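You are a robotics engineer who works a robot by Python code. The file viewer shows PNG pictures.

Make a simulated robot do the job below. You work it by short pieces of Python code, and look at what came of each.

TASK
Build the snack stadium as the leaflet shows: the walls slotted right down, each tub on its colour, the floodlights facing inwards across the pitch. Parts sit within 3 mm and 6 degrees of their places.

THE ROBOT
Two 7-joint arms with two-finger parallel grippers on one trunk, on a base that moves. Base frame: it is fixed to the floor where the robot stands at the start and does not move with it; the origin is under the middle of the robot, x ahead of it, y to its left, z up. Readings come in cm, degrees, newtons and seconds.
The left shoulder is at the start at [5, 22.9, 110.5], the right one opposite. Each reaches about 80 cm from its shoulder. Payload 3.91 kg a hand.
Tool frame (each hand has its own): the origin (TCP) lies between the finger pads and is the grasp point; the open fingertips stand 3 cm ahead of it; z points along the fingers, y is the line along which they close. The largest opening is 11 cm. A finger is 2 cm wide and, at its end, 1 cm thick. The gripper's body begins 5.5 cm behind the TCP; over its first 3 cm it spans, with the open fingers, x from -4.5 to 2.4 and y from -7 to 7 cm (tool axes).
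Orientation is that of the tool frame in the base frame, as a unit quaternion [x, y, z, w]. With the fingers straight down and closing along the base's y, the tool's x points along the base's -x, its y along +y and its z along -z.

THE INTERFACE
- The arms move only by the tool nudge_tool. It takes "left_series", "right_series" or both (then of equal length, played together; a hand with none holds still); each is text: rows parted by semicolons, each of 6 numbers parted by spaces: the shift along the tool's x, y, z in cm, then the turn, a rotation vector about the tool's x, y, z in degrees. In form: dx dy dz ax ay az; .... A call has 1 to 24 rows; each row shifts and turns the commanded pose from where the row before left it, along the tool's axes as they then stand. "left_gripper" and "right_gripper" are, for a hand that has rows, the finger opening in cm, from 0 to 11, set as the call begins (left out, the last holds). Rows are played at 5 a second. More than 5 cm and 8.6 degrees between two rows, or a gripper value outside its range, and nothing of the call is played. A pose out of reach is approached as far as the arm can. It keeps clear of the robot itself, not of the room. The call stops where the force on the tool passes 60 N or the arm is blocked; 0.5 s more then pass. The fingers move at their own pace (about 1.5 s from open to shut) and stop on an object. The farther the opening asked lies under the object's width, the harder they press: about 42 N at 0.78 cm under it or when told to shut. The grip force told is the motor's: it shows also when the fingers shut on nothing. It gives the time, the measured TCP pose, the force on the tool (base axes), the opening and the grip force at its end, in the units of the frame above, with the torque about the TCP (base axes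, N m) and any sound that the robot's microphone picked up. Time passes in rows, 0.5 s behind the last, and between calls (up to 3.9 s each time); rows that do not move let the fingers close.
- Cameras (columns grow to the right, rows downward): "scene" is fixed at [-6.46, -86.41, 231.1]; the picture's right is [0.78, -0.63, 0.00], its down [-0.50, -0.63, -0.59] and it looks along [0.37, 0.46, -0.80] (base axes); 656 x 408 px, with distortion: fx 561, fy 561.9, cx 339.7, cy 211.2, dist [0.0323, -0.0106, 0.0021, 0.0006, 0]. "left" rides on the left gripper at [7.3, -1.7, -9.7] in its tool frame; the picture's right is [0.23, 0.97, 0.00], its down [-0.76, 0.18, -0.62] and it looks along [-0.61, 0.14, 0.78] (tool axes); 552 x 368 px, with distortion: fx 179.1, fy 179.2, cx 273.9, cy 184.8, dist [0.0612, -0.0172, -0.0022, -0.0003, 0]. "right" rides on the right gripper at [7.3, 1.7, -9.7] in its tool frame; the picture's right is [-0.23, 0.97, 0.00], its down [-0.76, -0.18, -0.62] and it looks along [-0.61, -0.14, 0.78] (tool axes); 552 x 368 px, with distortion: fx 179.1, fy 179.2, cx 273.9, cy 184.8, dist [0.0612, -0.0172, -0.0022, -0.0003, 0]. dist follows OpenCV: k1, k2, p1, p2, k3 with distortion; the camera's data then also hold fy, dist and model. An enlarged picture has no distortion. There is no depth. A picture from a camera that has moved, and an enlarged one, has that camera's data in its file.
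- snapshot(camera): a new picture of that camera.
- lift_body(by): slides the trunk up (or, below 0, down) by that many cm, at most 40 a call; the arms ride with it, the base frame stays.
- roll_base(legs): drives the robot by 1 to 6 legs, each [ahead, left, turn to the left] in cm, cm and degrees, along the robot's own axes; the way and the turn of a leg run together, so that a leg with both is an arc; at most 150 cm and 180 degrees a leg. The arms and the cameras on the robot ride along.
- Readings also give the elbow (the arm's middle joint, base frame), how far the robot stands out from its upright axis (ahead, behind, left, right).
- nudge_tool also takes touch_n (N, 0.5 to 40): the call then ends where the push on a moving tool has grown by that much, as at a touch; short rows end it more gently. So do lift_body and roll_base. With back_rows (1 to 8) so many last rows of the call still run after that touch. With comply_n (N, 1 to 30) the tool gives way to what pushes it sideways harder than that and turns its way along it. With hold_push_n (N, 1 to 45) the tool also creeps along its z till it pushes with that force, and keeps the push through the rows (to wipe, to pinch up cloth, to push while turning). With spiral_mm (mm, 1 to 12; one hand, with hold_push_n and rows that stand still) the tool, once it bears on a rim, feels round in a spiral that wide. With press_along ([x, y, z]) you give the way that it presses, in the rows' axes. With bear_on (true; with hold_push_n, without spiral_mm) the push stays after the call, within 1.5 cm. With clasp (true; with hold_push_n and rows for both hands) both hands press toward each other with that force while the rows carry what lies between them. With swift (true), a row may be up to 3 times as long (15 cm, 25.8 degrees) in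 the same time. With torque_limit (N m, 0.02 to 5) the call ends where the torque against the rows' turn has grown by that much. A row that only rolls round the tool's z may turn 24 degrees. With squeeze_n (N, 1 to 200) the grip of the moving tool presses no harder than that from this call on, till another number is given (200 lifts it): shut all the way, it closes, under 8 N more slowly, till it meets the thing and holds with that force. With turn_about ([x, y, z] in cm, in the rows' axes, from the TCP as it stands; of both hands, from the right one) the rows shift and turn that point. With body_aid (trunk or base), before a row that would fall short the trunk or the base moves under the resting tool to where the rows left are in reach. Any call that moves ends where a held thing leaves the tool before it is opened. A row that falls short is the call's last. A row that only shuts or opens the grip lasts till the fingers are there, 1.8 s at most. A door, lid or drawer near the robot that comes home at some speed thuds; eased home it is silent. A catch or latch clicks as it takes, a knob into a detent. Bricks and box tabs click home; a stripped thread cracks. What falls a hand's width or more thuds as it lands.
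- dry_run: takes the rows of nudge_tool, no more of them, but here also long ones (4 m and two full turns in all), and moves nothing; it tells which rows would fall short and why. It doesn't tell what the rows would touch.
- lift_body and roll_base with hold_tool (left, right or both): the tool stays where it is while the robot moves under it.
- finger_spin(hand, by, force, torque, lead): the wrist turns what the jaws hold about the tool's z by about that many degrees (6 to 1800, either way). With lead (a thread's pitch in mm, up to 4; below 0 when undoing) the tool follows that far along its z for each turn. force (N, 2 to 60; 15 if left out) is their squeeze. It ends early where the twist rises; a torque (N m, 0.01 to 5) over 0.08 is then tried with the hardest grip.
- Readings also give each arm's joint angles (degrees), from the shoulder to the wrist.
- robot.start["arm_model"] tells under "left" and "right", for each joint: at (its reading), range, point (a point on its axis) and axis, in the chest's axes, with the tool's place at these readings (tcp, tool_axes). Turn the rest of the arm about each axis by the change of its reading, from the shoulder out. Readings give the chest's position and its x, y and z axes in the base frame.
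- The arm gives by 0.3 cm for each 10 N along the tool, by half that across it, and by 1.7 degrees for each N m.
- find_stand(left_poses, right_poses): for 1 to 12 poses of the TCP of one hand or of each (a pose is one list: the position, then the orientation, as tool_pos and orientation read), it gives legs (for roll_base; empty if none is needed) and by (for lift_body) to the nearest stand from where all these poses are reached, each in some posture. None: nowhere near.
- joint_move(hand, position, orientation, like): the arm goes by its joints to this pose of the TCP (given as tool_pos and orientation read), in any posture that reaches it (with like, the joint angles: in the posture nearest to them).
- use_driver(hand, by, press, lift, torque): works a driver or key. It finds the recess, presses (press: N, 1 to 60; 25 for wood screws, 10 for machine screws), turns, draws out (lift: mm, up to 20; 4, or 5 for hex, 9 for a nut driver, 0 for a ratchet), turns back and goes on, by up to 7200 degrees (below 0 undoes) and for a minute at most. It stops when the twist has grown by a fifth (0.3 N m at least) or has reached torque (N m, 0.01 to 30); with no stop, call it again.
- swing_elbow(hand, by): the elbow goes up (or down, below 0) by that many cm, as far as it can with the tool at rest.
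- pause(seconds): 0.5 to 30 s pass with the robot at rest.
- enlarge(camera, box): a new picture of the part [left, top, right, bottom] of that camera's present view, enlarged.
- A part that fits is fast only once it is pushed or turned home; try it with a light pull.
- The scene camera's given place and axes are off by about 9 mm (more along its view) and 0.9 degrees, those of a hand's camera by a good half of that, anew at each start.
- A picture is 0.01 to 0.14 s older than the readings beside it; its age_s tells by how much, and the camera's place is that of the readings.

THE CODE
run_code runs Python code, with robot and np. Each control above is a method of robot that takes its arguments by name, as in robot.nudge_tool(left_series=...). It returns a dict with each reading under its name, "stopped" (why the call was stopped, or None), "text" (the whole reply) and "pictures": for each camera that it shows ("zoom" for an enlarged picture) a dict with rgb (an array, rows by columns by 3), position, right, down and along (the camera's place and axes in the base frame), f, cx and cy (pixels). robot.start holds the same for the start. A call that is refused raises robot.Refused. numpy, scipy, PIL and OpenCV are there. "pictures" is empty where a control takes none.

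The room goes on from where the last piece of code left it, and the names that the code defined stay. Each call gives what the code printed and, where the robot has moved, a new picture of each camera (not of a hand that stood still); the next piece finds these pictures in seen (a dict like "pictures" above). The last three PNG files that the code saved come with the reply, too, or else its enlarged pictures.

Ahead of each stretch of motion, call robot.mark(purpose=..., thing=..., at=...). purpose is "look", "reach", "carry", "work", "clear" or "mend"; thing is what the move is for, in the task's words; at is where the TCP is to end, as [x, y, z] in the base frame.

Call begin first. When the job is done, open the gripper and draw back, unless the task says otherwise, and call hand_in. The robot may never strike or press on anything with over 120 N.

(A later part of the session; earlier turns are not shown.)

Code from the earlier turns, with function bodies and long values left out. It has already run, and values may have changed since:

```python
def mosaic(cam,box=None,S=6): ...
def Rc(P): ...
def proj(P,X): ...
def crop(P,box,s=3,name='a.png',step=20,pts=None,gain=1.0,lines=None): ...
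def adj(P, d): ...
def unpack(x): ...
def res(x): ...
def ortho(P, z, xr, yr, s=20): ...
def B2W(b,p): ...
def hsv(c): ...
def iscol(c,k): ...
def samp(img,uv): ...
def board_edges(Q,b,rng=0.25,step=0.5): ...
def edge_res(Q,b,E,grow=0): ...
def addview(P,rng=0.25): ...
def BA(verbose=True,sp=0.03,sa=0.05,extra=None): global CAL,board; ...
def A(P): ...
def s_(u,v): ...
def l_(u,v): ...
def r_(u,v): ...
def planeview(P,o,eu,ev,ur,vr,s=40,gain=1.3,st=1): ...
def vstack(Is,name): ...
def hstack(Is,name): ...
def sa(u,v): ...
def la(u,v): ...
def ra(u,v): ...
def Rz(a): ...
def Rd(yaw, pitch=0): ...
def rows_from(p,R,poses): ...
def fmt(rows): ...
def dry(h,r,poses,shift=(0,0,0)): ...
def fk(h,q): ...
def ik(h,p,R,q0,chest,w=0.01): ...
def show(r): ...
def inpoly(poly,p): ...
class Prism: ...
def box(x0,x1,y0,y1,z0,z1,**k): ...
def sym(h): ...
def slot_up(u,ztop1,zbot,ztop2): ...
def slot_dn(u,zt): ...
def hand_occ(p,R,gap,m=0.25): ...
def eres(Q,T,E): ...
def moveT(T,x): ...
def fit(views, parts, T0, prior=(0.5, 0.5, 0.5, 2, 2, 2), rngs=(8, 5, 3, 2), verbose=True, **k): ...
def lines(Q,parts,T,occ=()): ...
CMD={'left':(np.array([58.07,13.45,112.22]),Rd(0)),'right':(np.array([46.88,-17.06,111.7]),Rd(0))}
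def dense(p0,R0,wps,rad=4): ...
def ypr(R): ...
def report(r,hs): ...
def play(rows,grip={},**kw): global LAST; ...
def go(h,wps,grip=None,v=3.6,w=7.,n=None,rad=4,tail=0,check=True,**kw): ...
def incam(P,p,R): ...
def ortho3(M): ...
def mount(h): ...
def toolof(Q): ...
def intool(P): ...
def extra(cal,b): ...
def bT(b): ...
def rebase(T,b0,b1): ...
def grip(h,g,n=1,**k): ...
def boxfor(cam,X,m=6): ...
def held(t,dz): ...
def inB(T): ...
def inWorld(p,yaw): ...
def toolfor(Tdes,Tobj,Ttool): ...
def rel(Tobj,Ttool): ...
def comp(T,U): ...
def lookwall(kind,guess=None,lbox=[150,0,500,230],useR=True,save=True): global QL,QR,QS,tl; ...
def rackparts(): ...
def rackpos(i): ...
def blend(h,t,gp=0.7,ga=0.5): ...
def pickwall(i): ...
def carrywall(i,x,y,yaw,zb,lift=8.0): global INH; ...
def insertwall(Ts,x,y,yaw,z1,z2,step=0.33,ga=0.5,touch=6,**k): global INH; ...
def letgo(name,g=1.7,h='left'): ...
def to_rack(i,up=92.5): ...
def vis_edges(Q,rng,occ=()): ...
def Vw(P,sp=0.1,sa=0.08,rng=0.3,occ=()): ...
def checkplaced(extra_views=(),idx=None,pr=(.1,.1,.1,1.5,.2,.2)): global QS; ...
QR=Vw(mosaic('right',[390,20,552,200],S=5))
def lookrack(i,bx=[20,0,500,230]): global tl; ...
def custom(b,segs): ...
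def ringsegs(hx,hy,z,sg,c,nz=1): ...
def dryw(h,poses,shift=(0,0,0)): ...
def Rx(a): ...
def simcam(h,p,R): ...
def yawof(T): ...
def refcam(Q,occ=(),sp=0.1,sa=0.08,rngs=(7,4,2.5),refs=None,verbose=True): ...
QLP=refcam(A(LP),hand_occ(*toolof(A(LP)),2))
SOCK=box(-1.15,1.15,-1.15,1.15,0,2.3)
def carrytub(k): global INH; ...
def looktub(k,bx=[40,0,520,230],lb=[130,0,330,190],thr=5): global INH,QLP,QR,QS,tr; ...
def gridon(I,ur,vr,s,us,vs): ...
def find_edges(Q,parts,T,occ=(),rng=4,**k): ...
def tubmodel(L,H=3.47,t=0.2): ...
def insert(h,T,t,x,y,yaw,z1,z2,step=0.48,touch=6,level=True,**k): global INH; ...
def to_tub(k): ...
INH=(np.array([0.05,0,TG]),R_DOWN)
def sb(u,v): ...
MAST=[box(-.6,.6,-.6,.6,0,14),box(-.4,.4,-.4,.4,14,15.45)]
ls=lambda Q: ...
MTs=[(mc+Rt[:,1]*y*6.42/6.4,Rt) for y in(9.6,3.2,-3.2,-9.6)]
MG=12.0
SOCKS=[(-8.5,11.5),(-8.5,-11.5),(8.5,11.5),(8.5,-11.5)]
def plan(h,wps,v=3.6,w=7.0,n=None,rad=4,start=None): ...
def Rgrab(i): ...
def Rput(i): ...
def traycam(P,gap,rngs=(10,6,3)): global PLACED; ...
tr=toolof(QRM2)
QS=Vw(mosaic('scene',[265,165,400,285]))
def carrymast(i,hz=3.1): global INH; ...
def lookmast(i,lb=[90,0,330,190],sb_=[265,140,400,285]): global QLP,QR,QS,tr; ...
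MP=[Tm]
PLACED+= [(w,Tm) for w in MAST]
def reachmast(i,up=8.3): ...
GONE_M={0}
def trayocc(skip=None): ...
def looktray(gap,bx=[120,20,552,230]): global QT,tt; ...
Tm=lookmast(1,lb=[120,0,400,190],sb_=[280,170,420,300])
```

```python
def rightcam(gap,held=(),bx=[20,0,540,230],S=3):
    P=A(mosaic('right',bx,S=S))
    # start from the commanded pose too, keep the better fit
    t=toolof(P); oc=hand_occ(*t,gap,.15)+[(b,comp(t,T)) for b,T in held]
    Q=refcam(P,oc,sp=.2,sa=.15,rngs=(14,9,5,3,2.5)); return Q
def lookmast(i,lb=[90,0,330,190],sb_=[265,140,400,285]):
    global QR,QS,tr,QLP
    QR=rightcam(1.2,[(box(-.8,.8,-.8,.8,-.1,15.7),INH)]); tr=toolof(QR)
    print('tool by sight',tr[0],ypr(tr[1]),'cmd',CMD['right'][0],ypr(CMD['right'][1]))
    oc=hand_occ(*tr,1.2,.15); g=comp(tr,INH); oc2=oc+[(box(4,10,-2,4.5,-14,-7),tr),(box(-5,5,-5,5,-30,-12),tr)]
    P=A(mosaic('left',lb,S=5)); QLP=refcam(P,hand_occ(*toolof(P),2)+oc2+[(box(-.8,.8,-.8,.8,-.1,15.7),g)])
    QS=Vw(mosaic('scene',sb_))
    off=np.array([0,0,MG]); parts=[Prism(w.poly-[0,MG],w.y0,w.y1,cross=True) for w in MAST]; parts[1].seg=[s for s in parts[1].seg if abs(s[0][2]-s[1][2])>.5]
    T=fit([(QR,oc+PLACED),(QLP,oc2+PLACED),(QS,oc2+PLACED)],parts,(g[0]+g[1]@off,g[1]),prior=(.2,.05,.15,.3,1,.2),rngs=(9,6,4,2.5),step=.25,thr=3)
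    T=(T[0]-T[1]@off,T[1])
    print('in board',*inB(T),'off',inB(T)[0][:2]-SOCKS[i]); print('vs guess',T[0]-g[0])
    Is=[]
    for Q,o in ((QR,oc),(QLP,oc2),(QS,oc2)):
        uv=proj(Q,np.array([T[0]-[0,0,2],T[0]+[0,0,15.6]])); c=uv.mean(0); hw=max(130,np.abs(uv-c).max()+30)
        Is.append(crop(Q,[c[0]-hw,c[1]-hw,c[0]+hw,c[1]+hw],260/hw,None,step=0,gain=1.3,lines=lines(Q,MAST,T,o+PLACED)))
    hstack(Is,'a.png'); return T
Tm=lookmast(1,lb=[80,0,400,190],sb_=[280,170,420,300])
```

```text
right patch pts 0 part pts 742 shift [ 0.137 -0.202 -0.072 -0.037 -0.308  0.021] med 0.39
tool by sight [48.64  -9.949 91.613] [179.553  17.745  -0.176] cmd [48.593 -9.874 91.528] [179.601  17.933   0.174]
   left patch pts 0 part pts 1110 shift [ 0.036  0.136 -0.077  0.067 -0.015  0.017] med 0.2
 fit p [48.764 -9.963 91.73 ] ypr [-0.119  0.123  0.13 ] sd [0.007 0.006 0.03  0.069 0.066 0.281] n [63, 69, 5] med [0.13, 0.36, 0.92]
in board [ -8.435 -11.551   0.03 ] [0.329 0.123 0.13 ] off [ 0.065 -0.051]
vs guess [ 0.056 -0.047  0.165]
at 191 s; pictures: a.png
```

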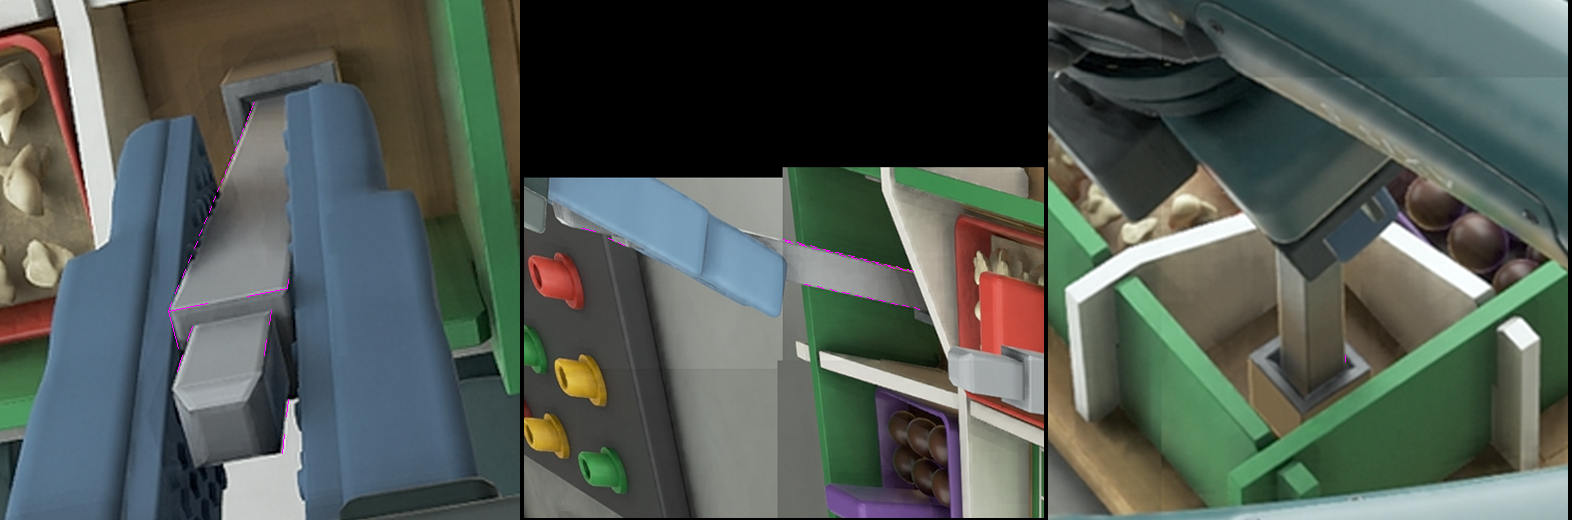

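```python
letgo('floodlight mast',2.8,'right')
MP.append(Tm); PLACED+= [(w,Tm) for w in MAST]
p,R,g,pre=reachmast(2)
r=go('right',[(p+[0,0,9.5],R,3.0),(pre+[-6,3,4.5],Rgrab(2),5),(pre,Rgrab(2))],v=3.6)
looktray(2.8,[60,20,552,230])
```

```text
right pos [48.86 -9.91 91.73] ypr [179.8    17.946   0.2  ] | minus cmd [ 0.267 -0.036  0.202] [-0.025 -0.013  0.191] | F [-0.8, 0.2, 0.2] M [-0.02, -0.01, 0.0] gap 2.8 grip 0.1 q [96.0, 35.5, -97.8, 138.3, -107.4, 87.9, 104.1]
stopped: None | time_s: 192.4 | right joints allow a turn about the tool's z of: [70.0, -280.0] | chest [16.16, 0.0, 110.64]
right pos [ 81.82 -32.28  92.06] ypr [-174.406   22.173   -0.072] | minus cmd [ 0.122  0.121 -0.14 ] [ 0.084 -0.166 -0.129] | F [-0.6, -0.4, 0.6] M [0.01, 0.0, 0.02] gap 2.8 grip 0.1 q [88.9, 40.6, -89.7, 60.9, -96.4, 67.8, 15.9]
stopped: None | time_s: 196.3 | right joints allow a turn about the tool's z of: [150.0, -180.0] | chest [16.02, -0.04, 110.63]
   right patch pts 0 part pts 308 shift [-0.06  -0.11  -0.034  0.063  0.066  0.027] med 0.41
tool by sight [ 81.855 -32.332  92.126] [-174.495   22.149   -0.056] cmd [ 81.698 -32.401  92.2  ] [-174.25   22.      0.  ]
at 196 s; pictures: scene, right, a.png
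```

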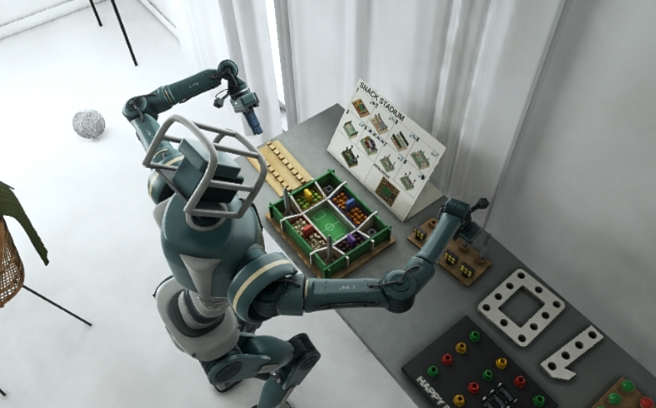

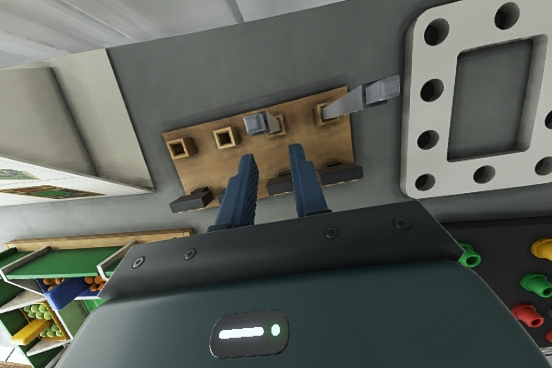

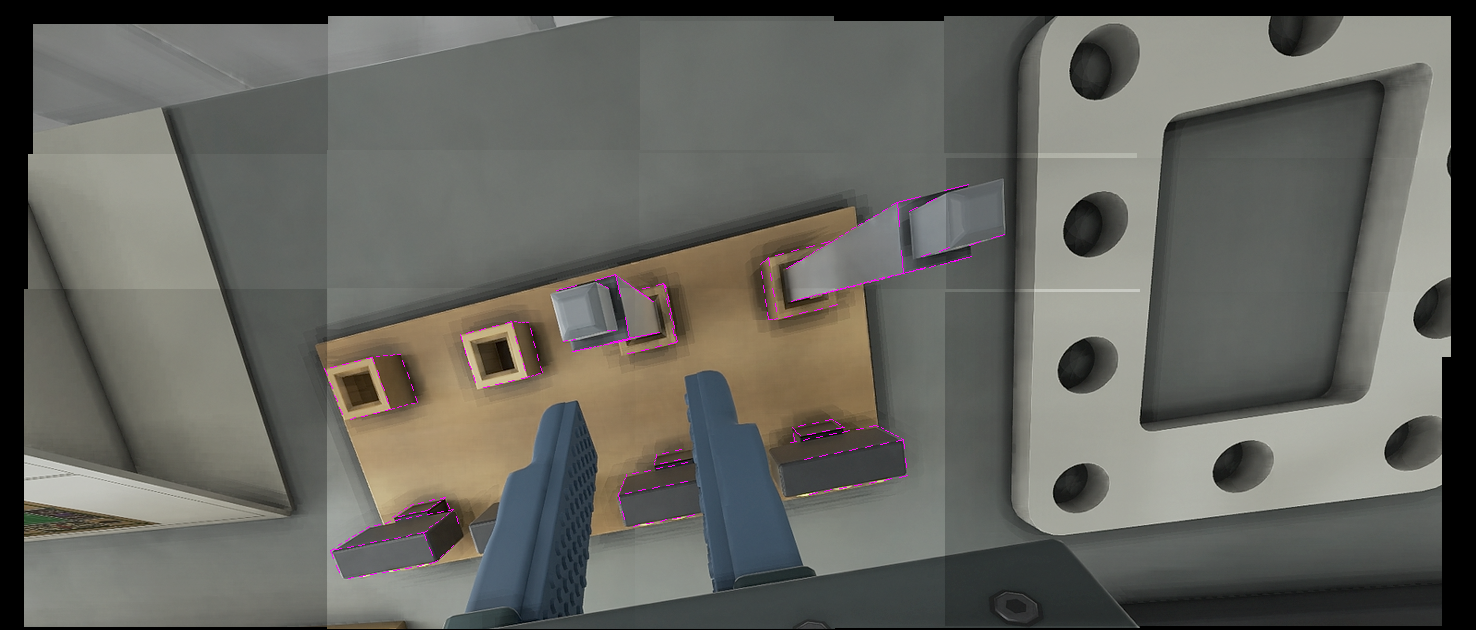

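```python
blend('right',tt)
r=go('right',[(MTs[2][0]+[0,0,MG],Rgrab(2))],v=2.2)
r=grip('right',0)
print(r['text'][-900:] if False else '')
assert 0.9<r['right_opening']<1.3 if 'right_opening' in r else True
print([k for k in r.keys()])
r=carrymast(2); GONE_M.add(2)
Tm=lookmast(2,lb=[150,0,460,230],sb_=[290,130,420,260])
```

```text
right pos [ 85.77 -31.98  91.05] ypr [-174.432   21.954   -0.205] | minus cmd [ 0.092  0.02  -0.15 ] [ 0.185  0.065 -0.105] | F [-1.0, 0.8, -0.1] M [-0.02, -0.01, -0.02] gap 2.8 grip 0.2 q [87.5, 30.5, -88.3, 42.4, -94.1, 66.8, 6.8]
stopped: None | time_s: 197.3 | right joints allow a turn about the tool's z of: [160.0, -170.0] | chest [16.02, -0.04, 110.63]
right pos [ 85.77 -31.99  91.07] ypr [-174.406   22.173   -0.072] | minus cmd [ 0.092  0.01  -0.13 ] [ 0.084 -0.166 -0.129] | F [0.3, 0.5, 0.7] M [-0.05, -0.01, 0.01] gap 1.11 grip 41.9 q [87.6, 30.6, -88.3, 42.5, -94.2, 66.8, 6.9]
stopped: None | time_s: 198.1 | right joints allow a turn about the tool's z of: [160.0, -170.0] | chest [16.03, -0.04, 110.63]

['stopped', 'text', 'time_s', 'left_tool_pos', 'left_orientation', 'left_ft_force', 'left_mean force', 'left_moment', 'left_finger_gap', 'left_grip_force', 'left_joint angles', 'left_elbow', 'right_tool_pos', 'right_orientation', 'right_ft_force', 'right_mean force', 'right_moment', 'right_finger_gap', 'right_grip_force', 'right_joint angles', 'right_elbow', "right joints allow a turn about the tool's z of", 'trunk travel left (down, up)', 'robot x, y, heading', 'stands out', 'chest position', 'chest axes', 'pictures']
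right pos [65.78 12.95 94.7 ] ypr [179.491  22.012  -0.216] | minus cmd [-0.073 -0.032 -0.1  ] [ 0.2   -0.014  0.021] | F [-0.1, -1.0, 0.5] M [-0.02, 0.01, 0.03] gap 1.11 grip 41.8 q [97.3, -9.1, -96.0, 70.9, -102.7, 82.0, 82.1]
stopped: None | time_s: 202.9 | right joints allow a turn about the tool's z of: [90.0, -250.0] | chest [16.16, 0.12, 110.65]
   right patch pts 0 part pts 521 shift [ 0.103 -0.189 -0.213 -0.23  -0.084  0.079] med 0.22
tool by sight [65.813 12.917 94.789] [179.408  21.715  -0.299] cmd [65.853 12.982 94.8  ] [179.552  22.      0.   ]
   left patch pts 0 part pts 1105 shift [ 0.029  0.102 -0.083  0.03  -0.033  0.021] med 0.22
 fit p [65.77  12.994 94.877] ypr [ 0.607 -0.133  0.119] sd [0.016 0.011 0.03  0.075 0.104 0.38 ] n [52, 113, 56] med [0.53, 0.33, 0.51]
in board [ 8.444 11.538  3.177] [ 1.055 -0.133  0.119] off [-0.056  0.038]
vs guess [0.044 0.044 0.087]
at 203 s; pictures: scene, right, a.png
```

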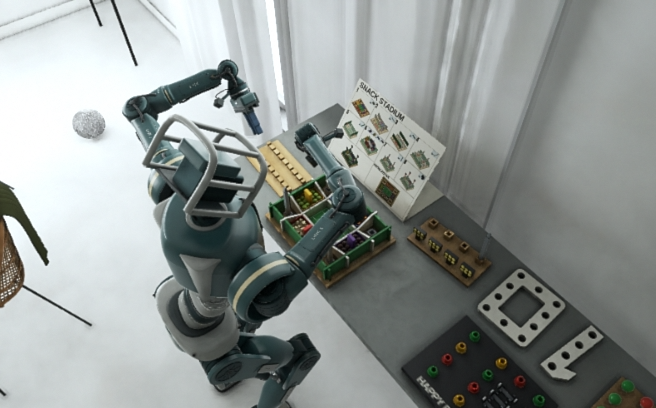

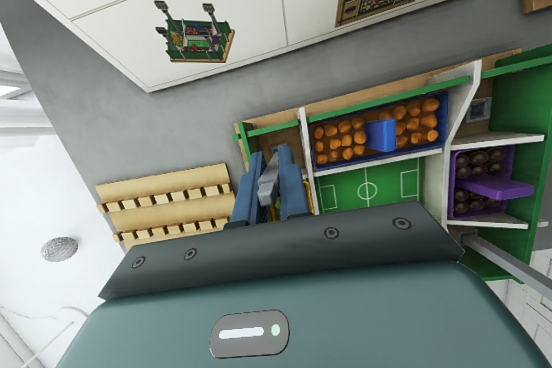

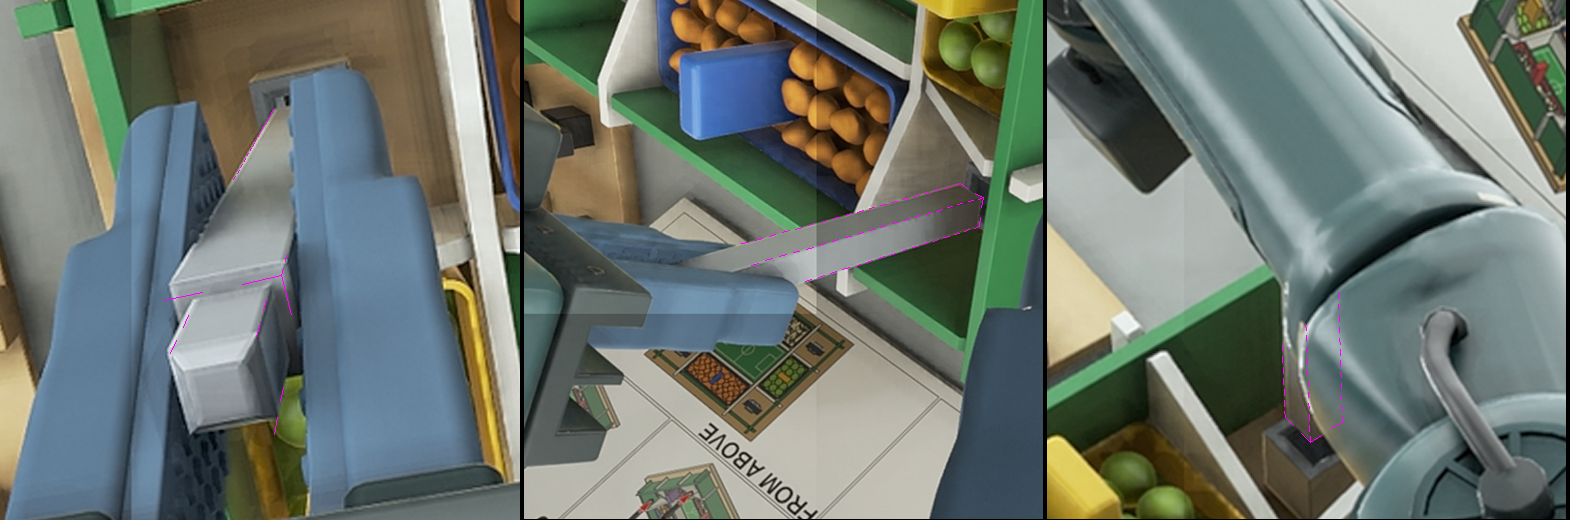

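```python
def refitmast(i,scene=False):
    oc=hand_occ(*tr,1.2,.15); g=comp(tr,INH); oc2=oc+[(box(4,10,-2,4.5,-14,-7),tr),(box(-5,5,-5,5,-30,-12),tr)]
    off=np.array([0,0,MG]); parts=[Prism(w.poly-[0,MG],w.y0,w.y1,cross=True) for w in MAST]; parts[1].seg=[s for s in parts[1].seg if abs(s[0][2]-s[1][2])>.5]
    V=[(QR,oc+PLACED),(QLP,oc2+PLACED)]+([(QS,oc2+PLACED)] if scene else [])
    T=fit(V,parts,(g[0]+g[1]@off,g[1]),prior=(.2,.05,.15,.3,1,.15),rngs=(14,9,6,4,2.5),step=.25,thr=3)
    T=(T[0]-T[1]@off,T[1])
    print('in board',*inB(T),'off',inB(T)[0][:2]-SOCKS[i]); print('vs guess',T[0]-g[0])
    Is=[]
    for Q,o in ((QR,oc),(QLP,oc2),(QS,oc2)):
        uv=proj(Q,np.array([T[0]-[0,0,2],T[0]+[0,0,15.6]])); c=uv.mean(0); hw=max(130,np.abs(uv-c).max()+30)
        Is.append(crop(Q,[c[0]-hw,c[1]-hw,c[0]+hw,c[1]+hw],260/hw,None,step=0,gain=1.3,lines=lines(Q,MAST,T,o+PLACED)))
    hstack(Is,'a.png'); return T
Tm=refitmast(2)
```

```text
fit p [65.74  13.016 94.969] ypr [ 0.528 -0.05   0.343] sd [0.01  0.008 0.053 0.174 0.188 0.379] n [50, 113] med [0.35, 0.31]
in board [ 8.396 11.606  3.269] [ 0.977 -0.05   0.343] off [-0.104  0.106]
vs guess [-0.004  0.112  0.179]
at 203 s; pictures: a.png
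```

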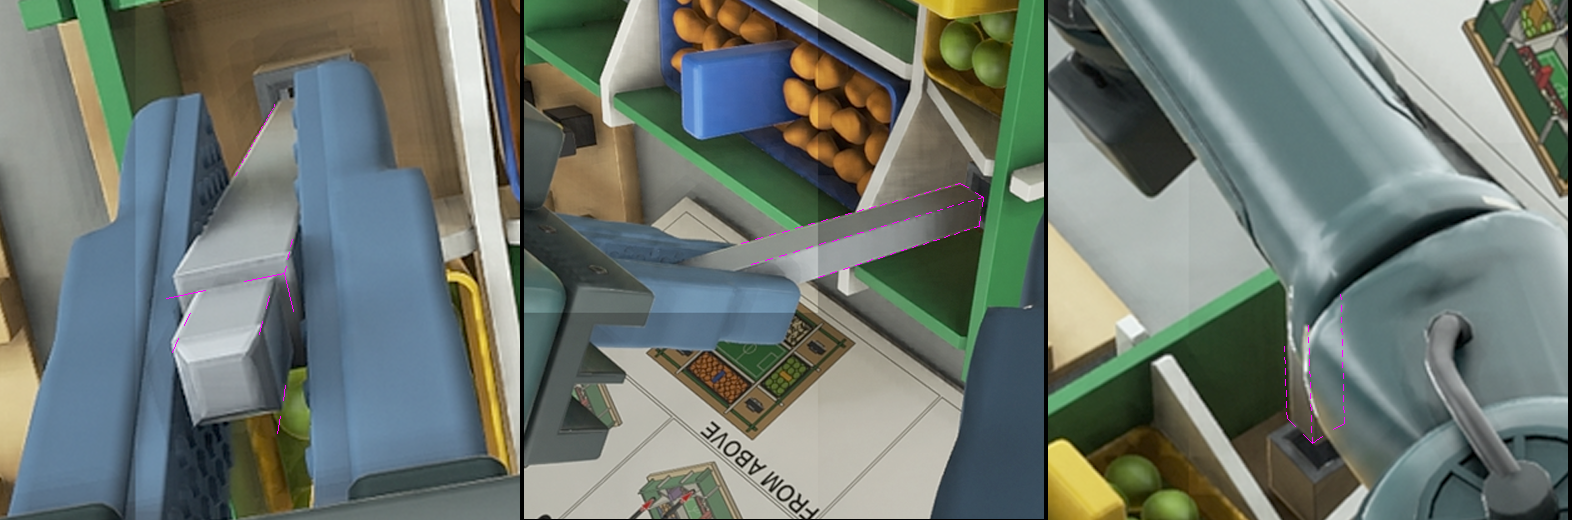

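```python
keepINH=INH
g=comp(tr,INH); INH=rel((g[0]+[0.14,0,0.0],g[1]),tr)
def refitmast(i,scene=False,rngs=(7,5,4,2.5)):
    oc=hand_occ(*tr,1.2,.15); g=comp(tr,INH); oc2=oc+[(box(4,10,-2,4.5,-14,-7),tr),(box(-5,5,-5,5,-30,-12),tr)]
    off=np.array([0,0,MG]); parts=[Prism(w.poly-[0,MG],w.y0,w.y1,cross=True) for w in MAST]; parts[1].seg=[s for s in parts[1].seg if abs(s[0][2]-s[1][2])>.5]
    V=[(QR,oc+PLACED),(QLP,oc2+PLACED)]+([(QS,oc2+PLACED)] if scene else [])
    T=fit(V,parts,(g[0]+g[1]@off,g[1]),prior=(.2,.05,.15,.3,1,.15),rngs=rngs,step=.25,thr=3)
    T=(T[0]-T[1]@off,T[1])
    print('in board',*inB(T),'off',inB(T)[0][:2]-SOCKS[i]); print('vs guess',T[0]-g[0])
    Is=[]
    for Q,o in ((QR,oc),(QLP,oc2),(QS,oc2)):
        uv=proj(Q,np.array([T[0]-[0,0,2],T[0]+[0,0,15.6]])); c=uv.mean(0); hw=max(130,np.abs(uv-c).max()+30)
        Is.append(crop(Q,[c[0]-hw,c[1]-hw,c[0]+hw,c[1]+hw],260/hw,None,step=0,gain=1.3,lines=lines(Q,MAST,T,o+PLACED)))
    hstack(Is,'a.png'); return T
Tm=refitmast(2)
```

```text
fit p [65.895 12.936 95.097] ypr [2.008 1.183 1.205] sd [0.014 0.009 0.049 0.2   0.202 0.481] n [55, 111] med [0.15, 0.42]
in board [ 8.285 11.696  3.402] [2.456 1.183 1.205] off [-0.215  0.196]
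vs guess [-0.255  0.204  0.312]
at 203 s; pictures: a.png
```

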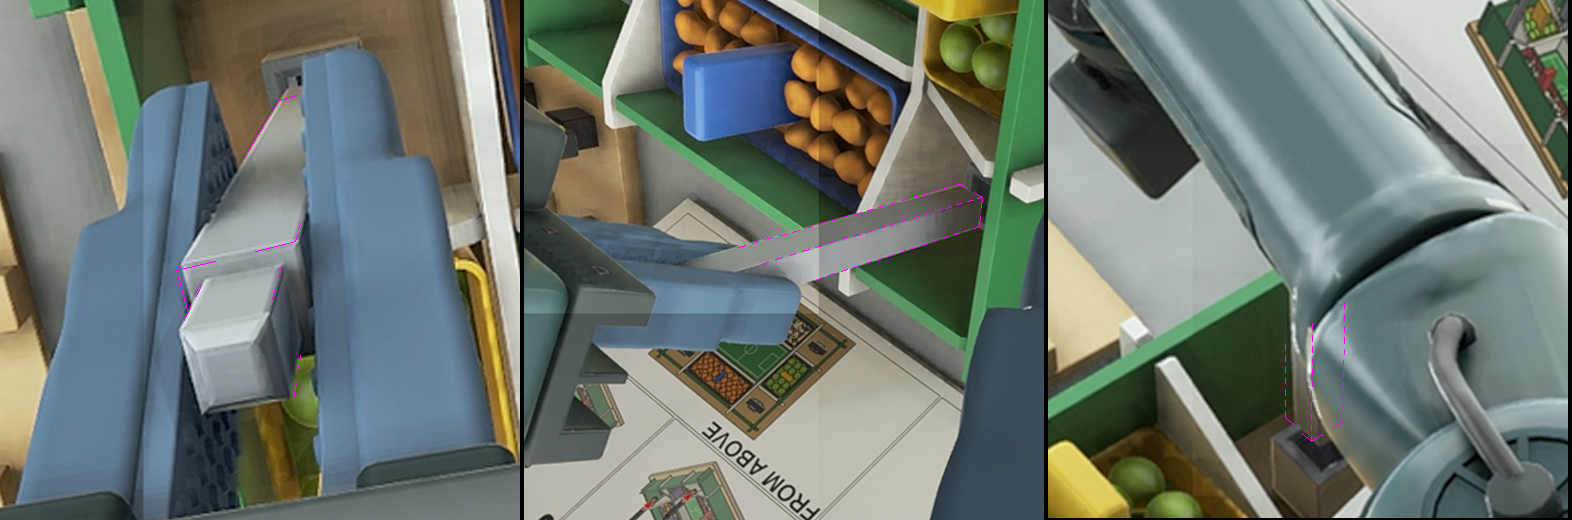

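```python
INH=keepINH; g=comp(tr,INH)
oc=hand_occ(*tr,1.2,.15); oc2=oc+[(box(4,10,-2,4.5,-14,-7),tr),(box(-5,5,-5,5,-30,-12),tr)]
off=np.array([0,0,MG]); MPARTS=[Prism(w.poly-[0,MG],w.y0,w.y1,cross=True) for w in MAST]; MPARTS[1].seg=[s for s in MPARTS[1].seg if abs(s[0][2]-s[1][2])>.5]
T=fit([(QR,oc+PLACED),(QLP,oc2+PLACED)],MPARTS,(g[0]+g[1]@off+[.12,0,0],g[1]),prior=(.1,.02,.02,.05,.1,.02),rngs=(7,5,4,2.5),step=.25,thr=3)
T=(T[0]-T[1]@off,T[1]); print(inB(T),inB(T)[0][:2]-SOCKS[2])
if np.abs(inB(T)[0][:2]-SOCKS[2]).max()<0.15:
    r=insert('right',T,tr,*SOCKS[2],0,3.0,-0.22,step=0.42,touch=6)
    Tm=lookmast(2,lb=[150,0,460,230],sb_=[290,130,420,260])
```

```text
fit p [65.738 13.027 94.788] ypr [-0.477  0.282  0.656] sd [0.009 0.007 0.017 0.083 0.078 0.02 ] n [51, 112] med [0.32, 0.37]
(array([ 8.325, 11.682,  3.089]), array([-0.028,  0.282,  0.656])) [-0.175  0.182]
at 203 s; pictures: none, as the robot has not moved
```

```python
Q6=A(mosaic('right',[235,120,315,220],S=9)); Q6=adj(Q6,QR['dd'])
g=comp(tr,INH); G=(g[0]+[.1,0,.03],g[1]); print(inB(G))
so=[o for o in PLACED if o[0] is SOCK] if not isinstance(SOCK,list) else [o for o in PLACED if any(o[0] is s for s in SOCK)]
L=lines(Q6,MAST,G,hand_occ(*tr,1.2,-.1))
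for w,Ts in so: L+=lines(Q6,w,Ts,hand_occ(*tr,1.2,-.1))
I1=crop(Q6,[0,0,720,900],1,None,step=0,gain=1.3,lines=L)
uv=proj(QLP,np.array([G[0]+[0,0,3]]))[0]
L=lines(QLP,MAST,G,PLACED)
for w,Ts in so: L+=lines(QLP,w,Ts,[o for o in PLACED if o[1] is not Ts])
I2=crop(QLP,[uv[0]-150,uv[1]-150,uv[0]+150,uv[1]+150],3,None,step=0,gain=1.3,lines=L)
hstack([I1,I2],'a.png')
```

```text
(array([ 8.501, 11.494,  3.12 ]), array([-0.031,  0.285,  0.278]))
at 203 s; pictures: a.png
```

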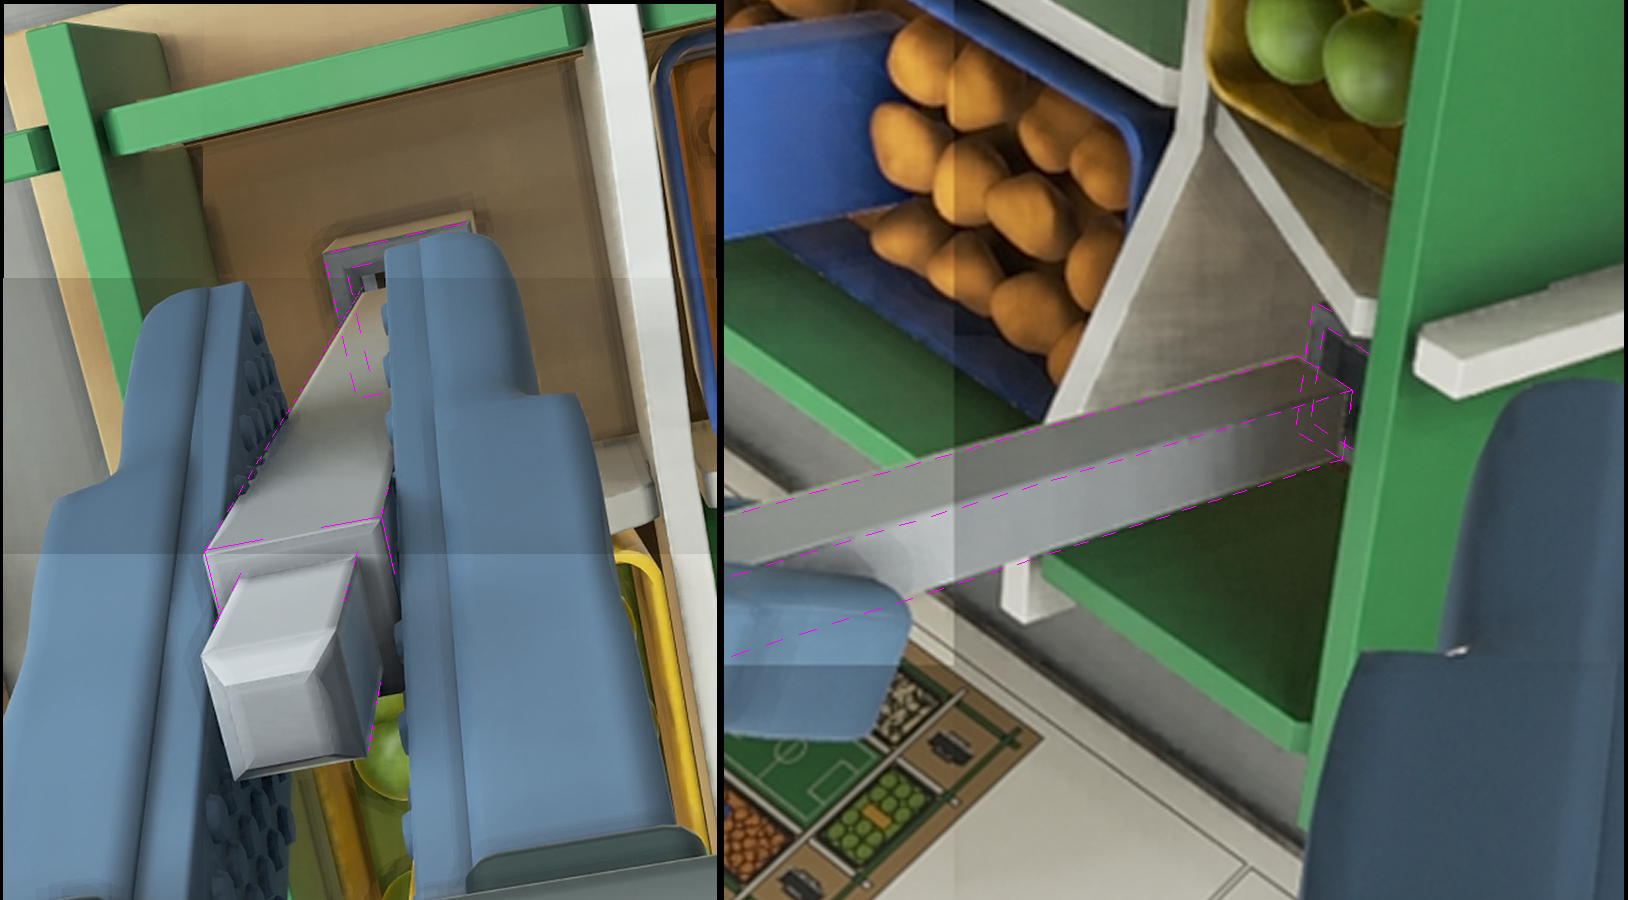

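```python
G=(G[0]+[-.02,.03,0],G[1])
r=insert('right',G,tr,*SOCKS[2],0,3.0,-0.22,step=0.42,touch=6)
QR=rightcam(1.2,[(box(-.8,.8,-.8,.8,-.1,15.7),INH)]); tr=toolof(QR); Tm=comp(tr,INH)
print('tool by sight',tr[0],ypr(tr[1]),'cmd',CMD['right'][0],ypr(CMD['right'][1])); print(inB(Tm))
def showmast(Tm,lb):
    global QLP
    oc=hand_occ(*tr,1.2,-.1)
    Q6=adj(A(mosaic('right',[235,120,315,220],S=6)),QR['dd'])
    I1=crop(Q6,[0,0,480,600],1,None,step=0,gain=1.3,lines=lines(Q6,MAST,Tm,oc+PLACED))
    P=A(mosaic('left',lb,S=5)); QLP=refcam(P,hand_occ(*toolof(P),2)+hand_occ(*tr,1.2)+[(box(-.8,.8,-.8,.8,-.1,15.7),Tm)])
    uv=proj(QLP,np.array([Tm[0]+[0,0,8]]))[0]
    I2=crop(QLP,[uv[0]-250,uv[1]-200,uv[0]+250,uv[1]+200],1.5,None,step=0,gain=1.3,lines=lines(QLP,MAST,Tm,oc+PLACED))
    hstack([I1,I2],'a.png')
showmast(Tm,[150,0,460,230])
```

```text
right pos [65.8  12.87 91.53] ypr [179.468  22.012  -0.337] | minus cmd [-0.004 -0.05   0.08 ] [ 0.162 -0.165  0.064] | F [1.3, 0.1, 2.0] M [0.02, -0.06, 0.02] gap 1.11 grip 41.9 q [94.4, -9.2, -98.4, 71.1, -105.0, 79.4, 83.5]
stopped: None | time_s: 205.0 | right joints allow a turn about the tool's z of: [90.0, -250.0] | chest [16.15, 0.12, 110.65]
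   right patch pts 0 part pts 438 shift [ 0.179 -0.205 -0.142 -0.338 -0.025  0.109] med 0.28
tool by sight [65.804 12.89  91.622] [179.381  21.678  -0.287] cmd [65.804 12.92  91.45 ] [179.469  21.849  -0.16 ]
(array([ 8.464, 11.494, -0.047]), array([-0.062,  0.322,  0.267]))
   left patch pts 0 part pts 988 shift [ 0.049  0.1   -0.07   0.026 -0.046  0.016] med 0.23
at 205 s; pictures: scene, right, a.png
```

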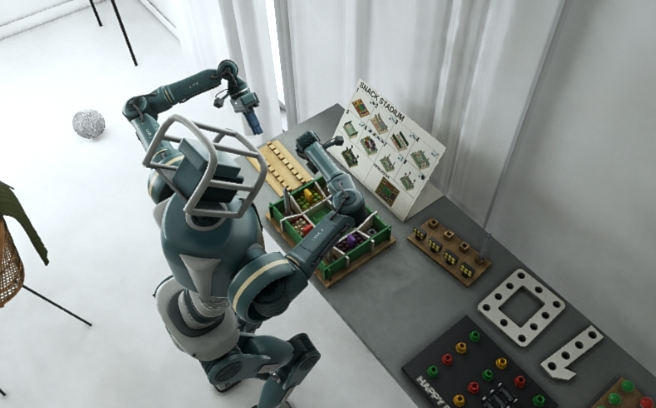

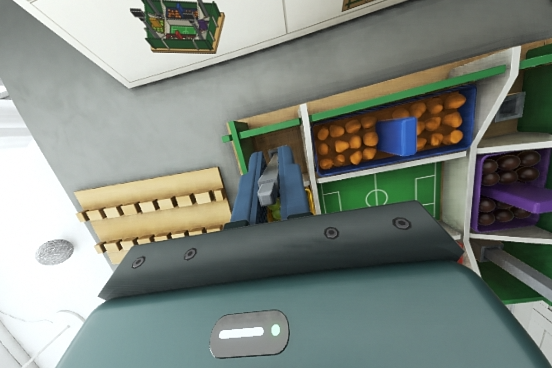

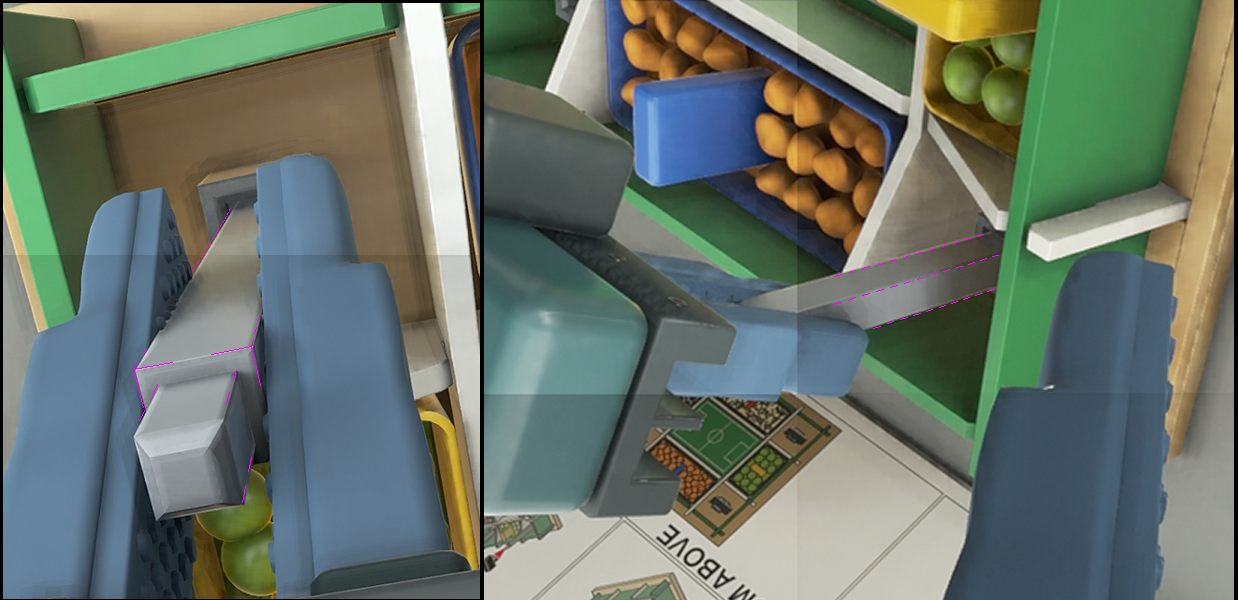

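```python
letgo('floodlight mast',2.8,'right')
MP.append(Tm); PLACED+= [(w,Tm) for w in MAST]
p,R,g,pre=reachmast(3)
r=go('right',[(p+[0,0,9.5],R,3.0),(pre+[-4,7,4.5],Rgrab(3),5),(pre,Rgrab(3))],v=3.8)
looktray(2.8,[40,20,480,230])
```

```text
right pos [65.79 12.87 91.51] ypr [179.468  22.012  -0.337] | minus cmd [-0.014 -0.05   0.06 ] [ 0.162 -0.165  0.064] | F [-0.4, 0.4, 0.0] M [0.0, 0.01, -0.01] gap 2.85 grip 0.0 q [94.4, -9.2, -98.4, 71.2, -105.0, 79.4, 83.5]
stopped: None | time_s: 205.6 | right joints allow a turn about the tool's z of: [90.0, -250.0] | chest [16.16, 0.12, 110.65]
right pos [ 82.45 -38.68  92.48] ypr [-174.038   29.346    0.139] | minus cmd [0.109 0.109 0.28 ] [-0.085 -0.357  0.145] | F [-0.3, -0.4, -0.7] M [-0.02, 0.01, 0.01] gap 2.85 grip 0.0 q [88.9, 47.3, -91.7, 60.1, -93.5, 58.2, 8.1]
stopped: None | time_s: 210.2 | right joints allow a turn about the tool's z of: [160.0, -180.0] | chest [16.04, 0.01, 110.88]
   right patch pts 0 part pts 300 shift [ 0.064 -0.002 -0.086 -0.03  -0.021  0.013] med 0.4
tool by sight [ 82.543 -38.718  92.447] [-174.062   29.356    0.116] cmd [ 82.341 -38.789  92.2  ] [-174.25   29.      0.  ]
at 210 s; pictures: scene, right, a.png
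```

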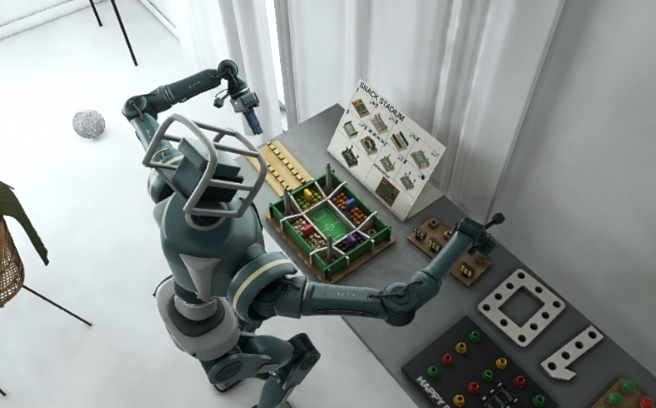

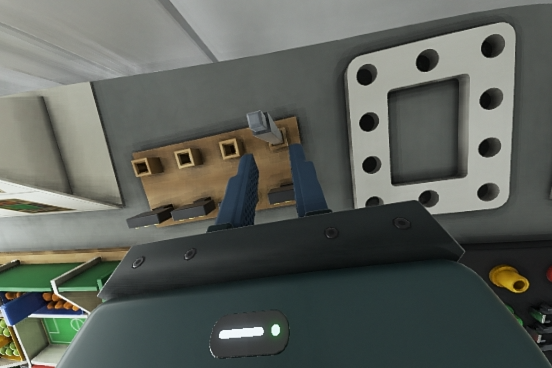

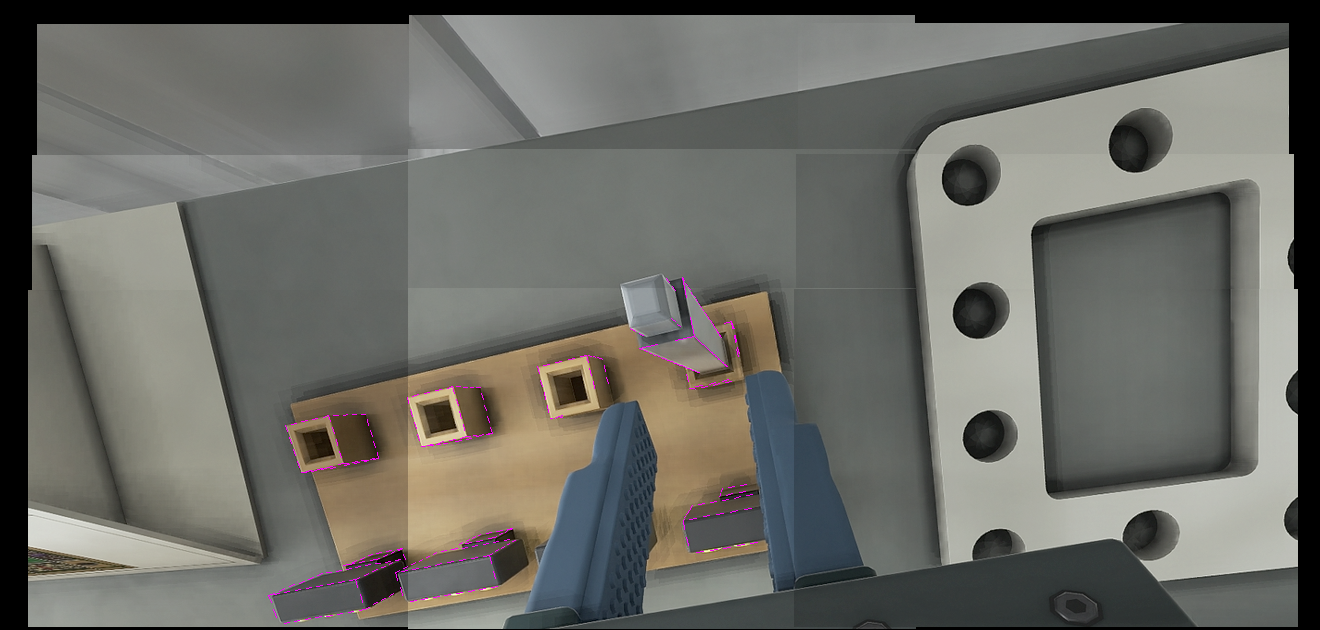

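```python
blend('right',tt)
r=go('right',[(MTs[3][0]+[0,0,MG],Rgrab(3))],v=2.2)
r=grip('right',0)
assert 0.9<r['right_finger_gap']<1.3
r=carrymast(3); GONE_M.add(3)
Tm=lookmast(3,lb=[150,0,460,230],sb_=[320,170,440,290])
```

```text
right pos [ 86.42 -38.3   91.16] ypr [-173.89    28.978    0.277] | minus cmd [ 0.099  0.088 -0.04 ] [-0.243 -0.003  0.225] | F [-0.4, -0.1, -0.8] M [-0.03, -0.01, 0.01] gap 2.85 grip 0.0 q [86.9, 36.5, -89.8, 41.4, -90.1, 58.1, -1.2]
stopped: None | time_s: 211.3 | right joints allow a turn about the tool's z of: [170.0, -170.0] | chest [16.03, -0.0, 110.88]
right pos [ 86.43 -38.33  91.16] ypr [-173.89    28.978    0.277] | minus cmd [ 0.109  0.058 -0.04 ] [-0.243 -0.003  0.225] | F [0.2, -1.2, 0.1] M [-0.01, 0.01, 0.01] gap 1.11 grip 41.6 q [86.9, 36.5, -89.8, 41.4, -90.1, 58.1, -1.2]
stopped: None | time_s: 212.0 | right joints allow a turn about the tool's z of: [170.0, -170.0] | chest [16.04, 0.01, 110.88]
right pos [ 65.71 -10.02  94.85] ypr [179.906  28.962   0.094] | minus cmd [ 0.037 -0.002  0.05 ] [-0.082  0.038  0.309] | F [-0.3, -0.1, -0.8] M [-0.01, -0.03, -0.04] gap 1.11 grip 42.4 q [99.9, 33.7, -100.0, 111.4, -112.8, 77.4, 81.9]
stopped: None | time_s: 216.0 | right joints allow a turn about the tool's z of: [120.0, -260.0] | chest [16.04, -0.04, 110.62]
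   right patch pts 0 part pts 544 shift [-0.052 -0.164 -0.07  -0.376  0.068  0.152] med 0.28
tool by sight [ 65.72  -10.066  94.824] [179.744  28.528  -0.038] cmd [ 65.673 -10.018  94.8  ] [179.552  29.      0.   ]
   left patch pts 0 part pts 1173 shift [ 0.029  0.155 -0.095  0.075 -0.002  0.008] med 0.23
 fit p [ 65.727 -10.064  94.85 ] ypr [-0.331  0.408 -0.217] sd [0.005 0.008 0.026 0.099 0.053 0.225] n [70, 104, 17] med [0.45, 0.38, 1.01]
in board [  8.469 -11.591   3.151] [ 0.118  0.408 -0.217] off [-0.031 -0.091]
vs guess [ 0.019 -0.05   0.027]
at 216 s; pictures: scene, right, a.png
```

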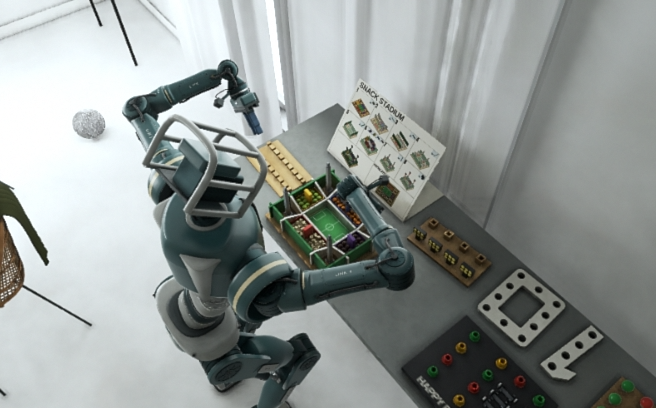

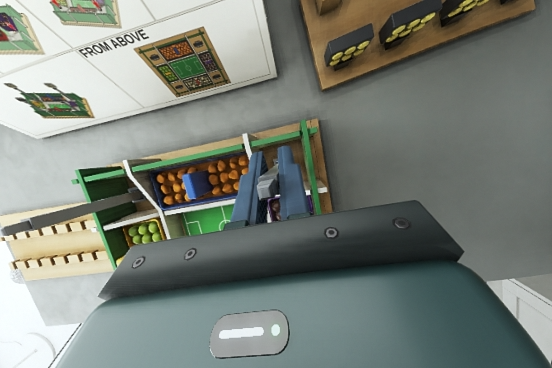

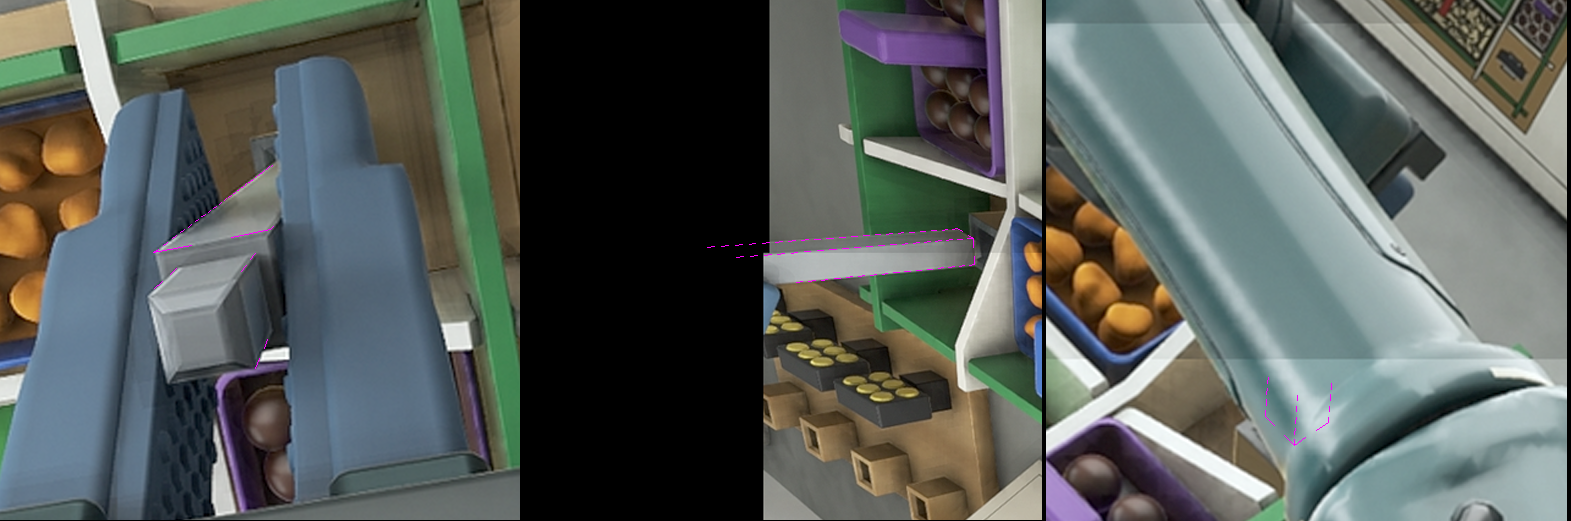

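```python
G=(Tm[0]+[0,.03,0],Tm[1])
r=insert('right',G,tr,*SOCKS[3],0,3.0,-0.22,step=0.42,touch=6)
QR=rightcam(1.2,[(box(-.8,.8,-.8,.8,-.1,15.7),INH)]); tr=toolof(QR); Tm=comp(tr,INH)
print('tool by sight',tr[0],ypr(tr[1]),'cmd',CMD['right'][0],ypr(CMD['right'][1])); print(inB(Tm))
showmast(Tm,[110,0,420,230])
```

```text
right pos [65.68 -9.93 91.7 ] ypr [179.939  29.324   0.221] | minus cmd [-0.018  0.088  0.247] [-0.294 -0.535  0.105] | F [-0.1, -0.2, 4.7] M [-0.03, 0.05, -0.02] gap 1.11 grip 41.7 q [96.5, 33.2, -102.1, 111.4, -117.7, 75.7, 84.0]
stopped: None | time_s: 218.1 | right joints allow a turn about the tool's z of: [130.0, -270.0] | chest [16.0, -0.04, 110.64]
   right patch pts 0 part pts 495 shift [-0.064 -0.241 -0.096 -0.252 -0.041  0.017] med 0.3
tool by sight [65.644 -9.989 91.73 ] [179.913  29.057   0.38 ] cmd [ 65.698 -10.018  91.453] [179.672  28.787  -0.113]
(array([  8.502, -11.561,   0.058]), array([ 0.085, -0.122, -0.582]))
   left patch pts 0 part pts 1195 shift [ 0.02   0.192 -0.084  0.116  0.034 -0.012] med 0.22
at 218 s; pictures: scene, right, a.png
```

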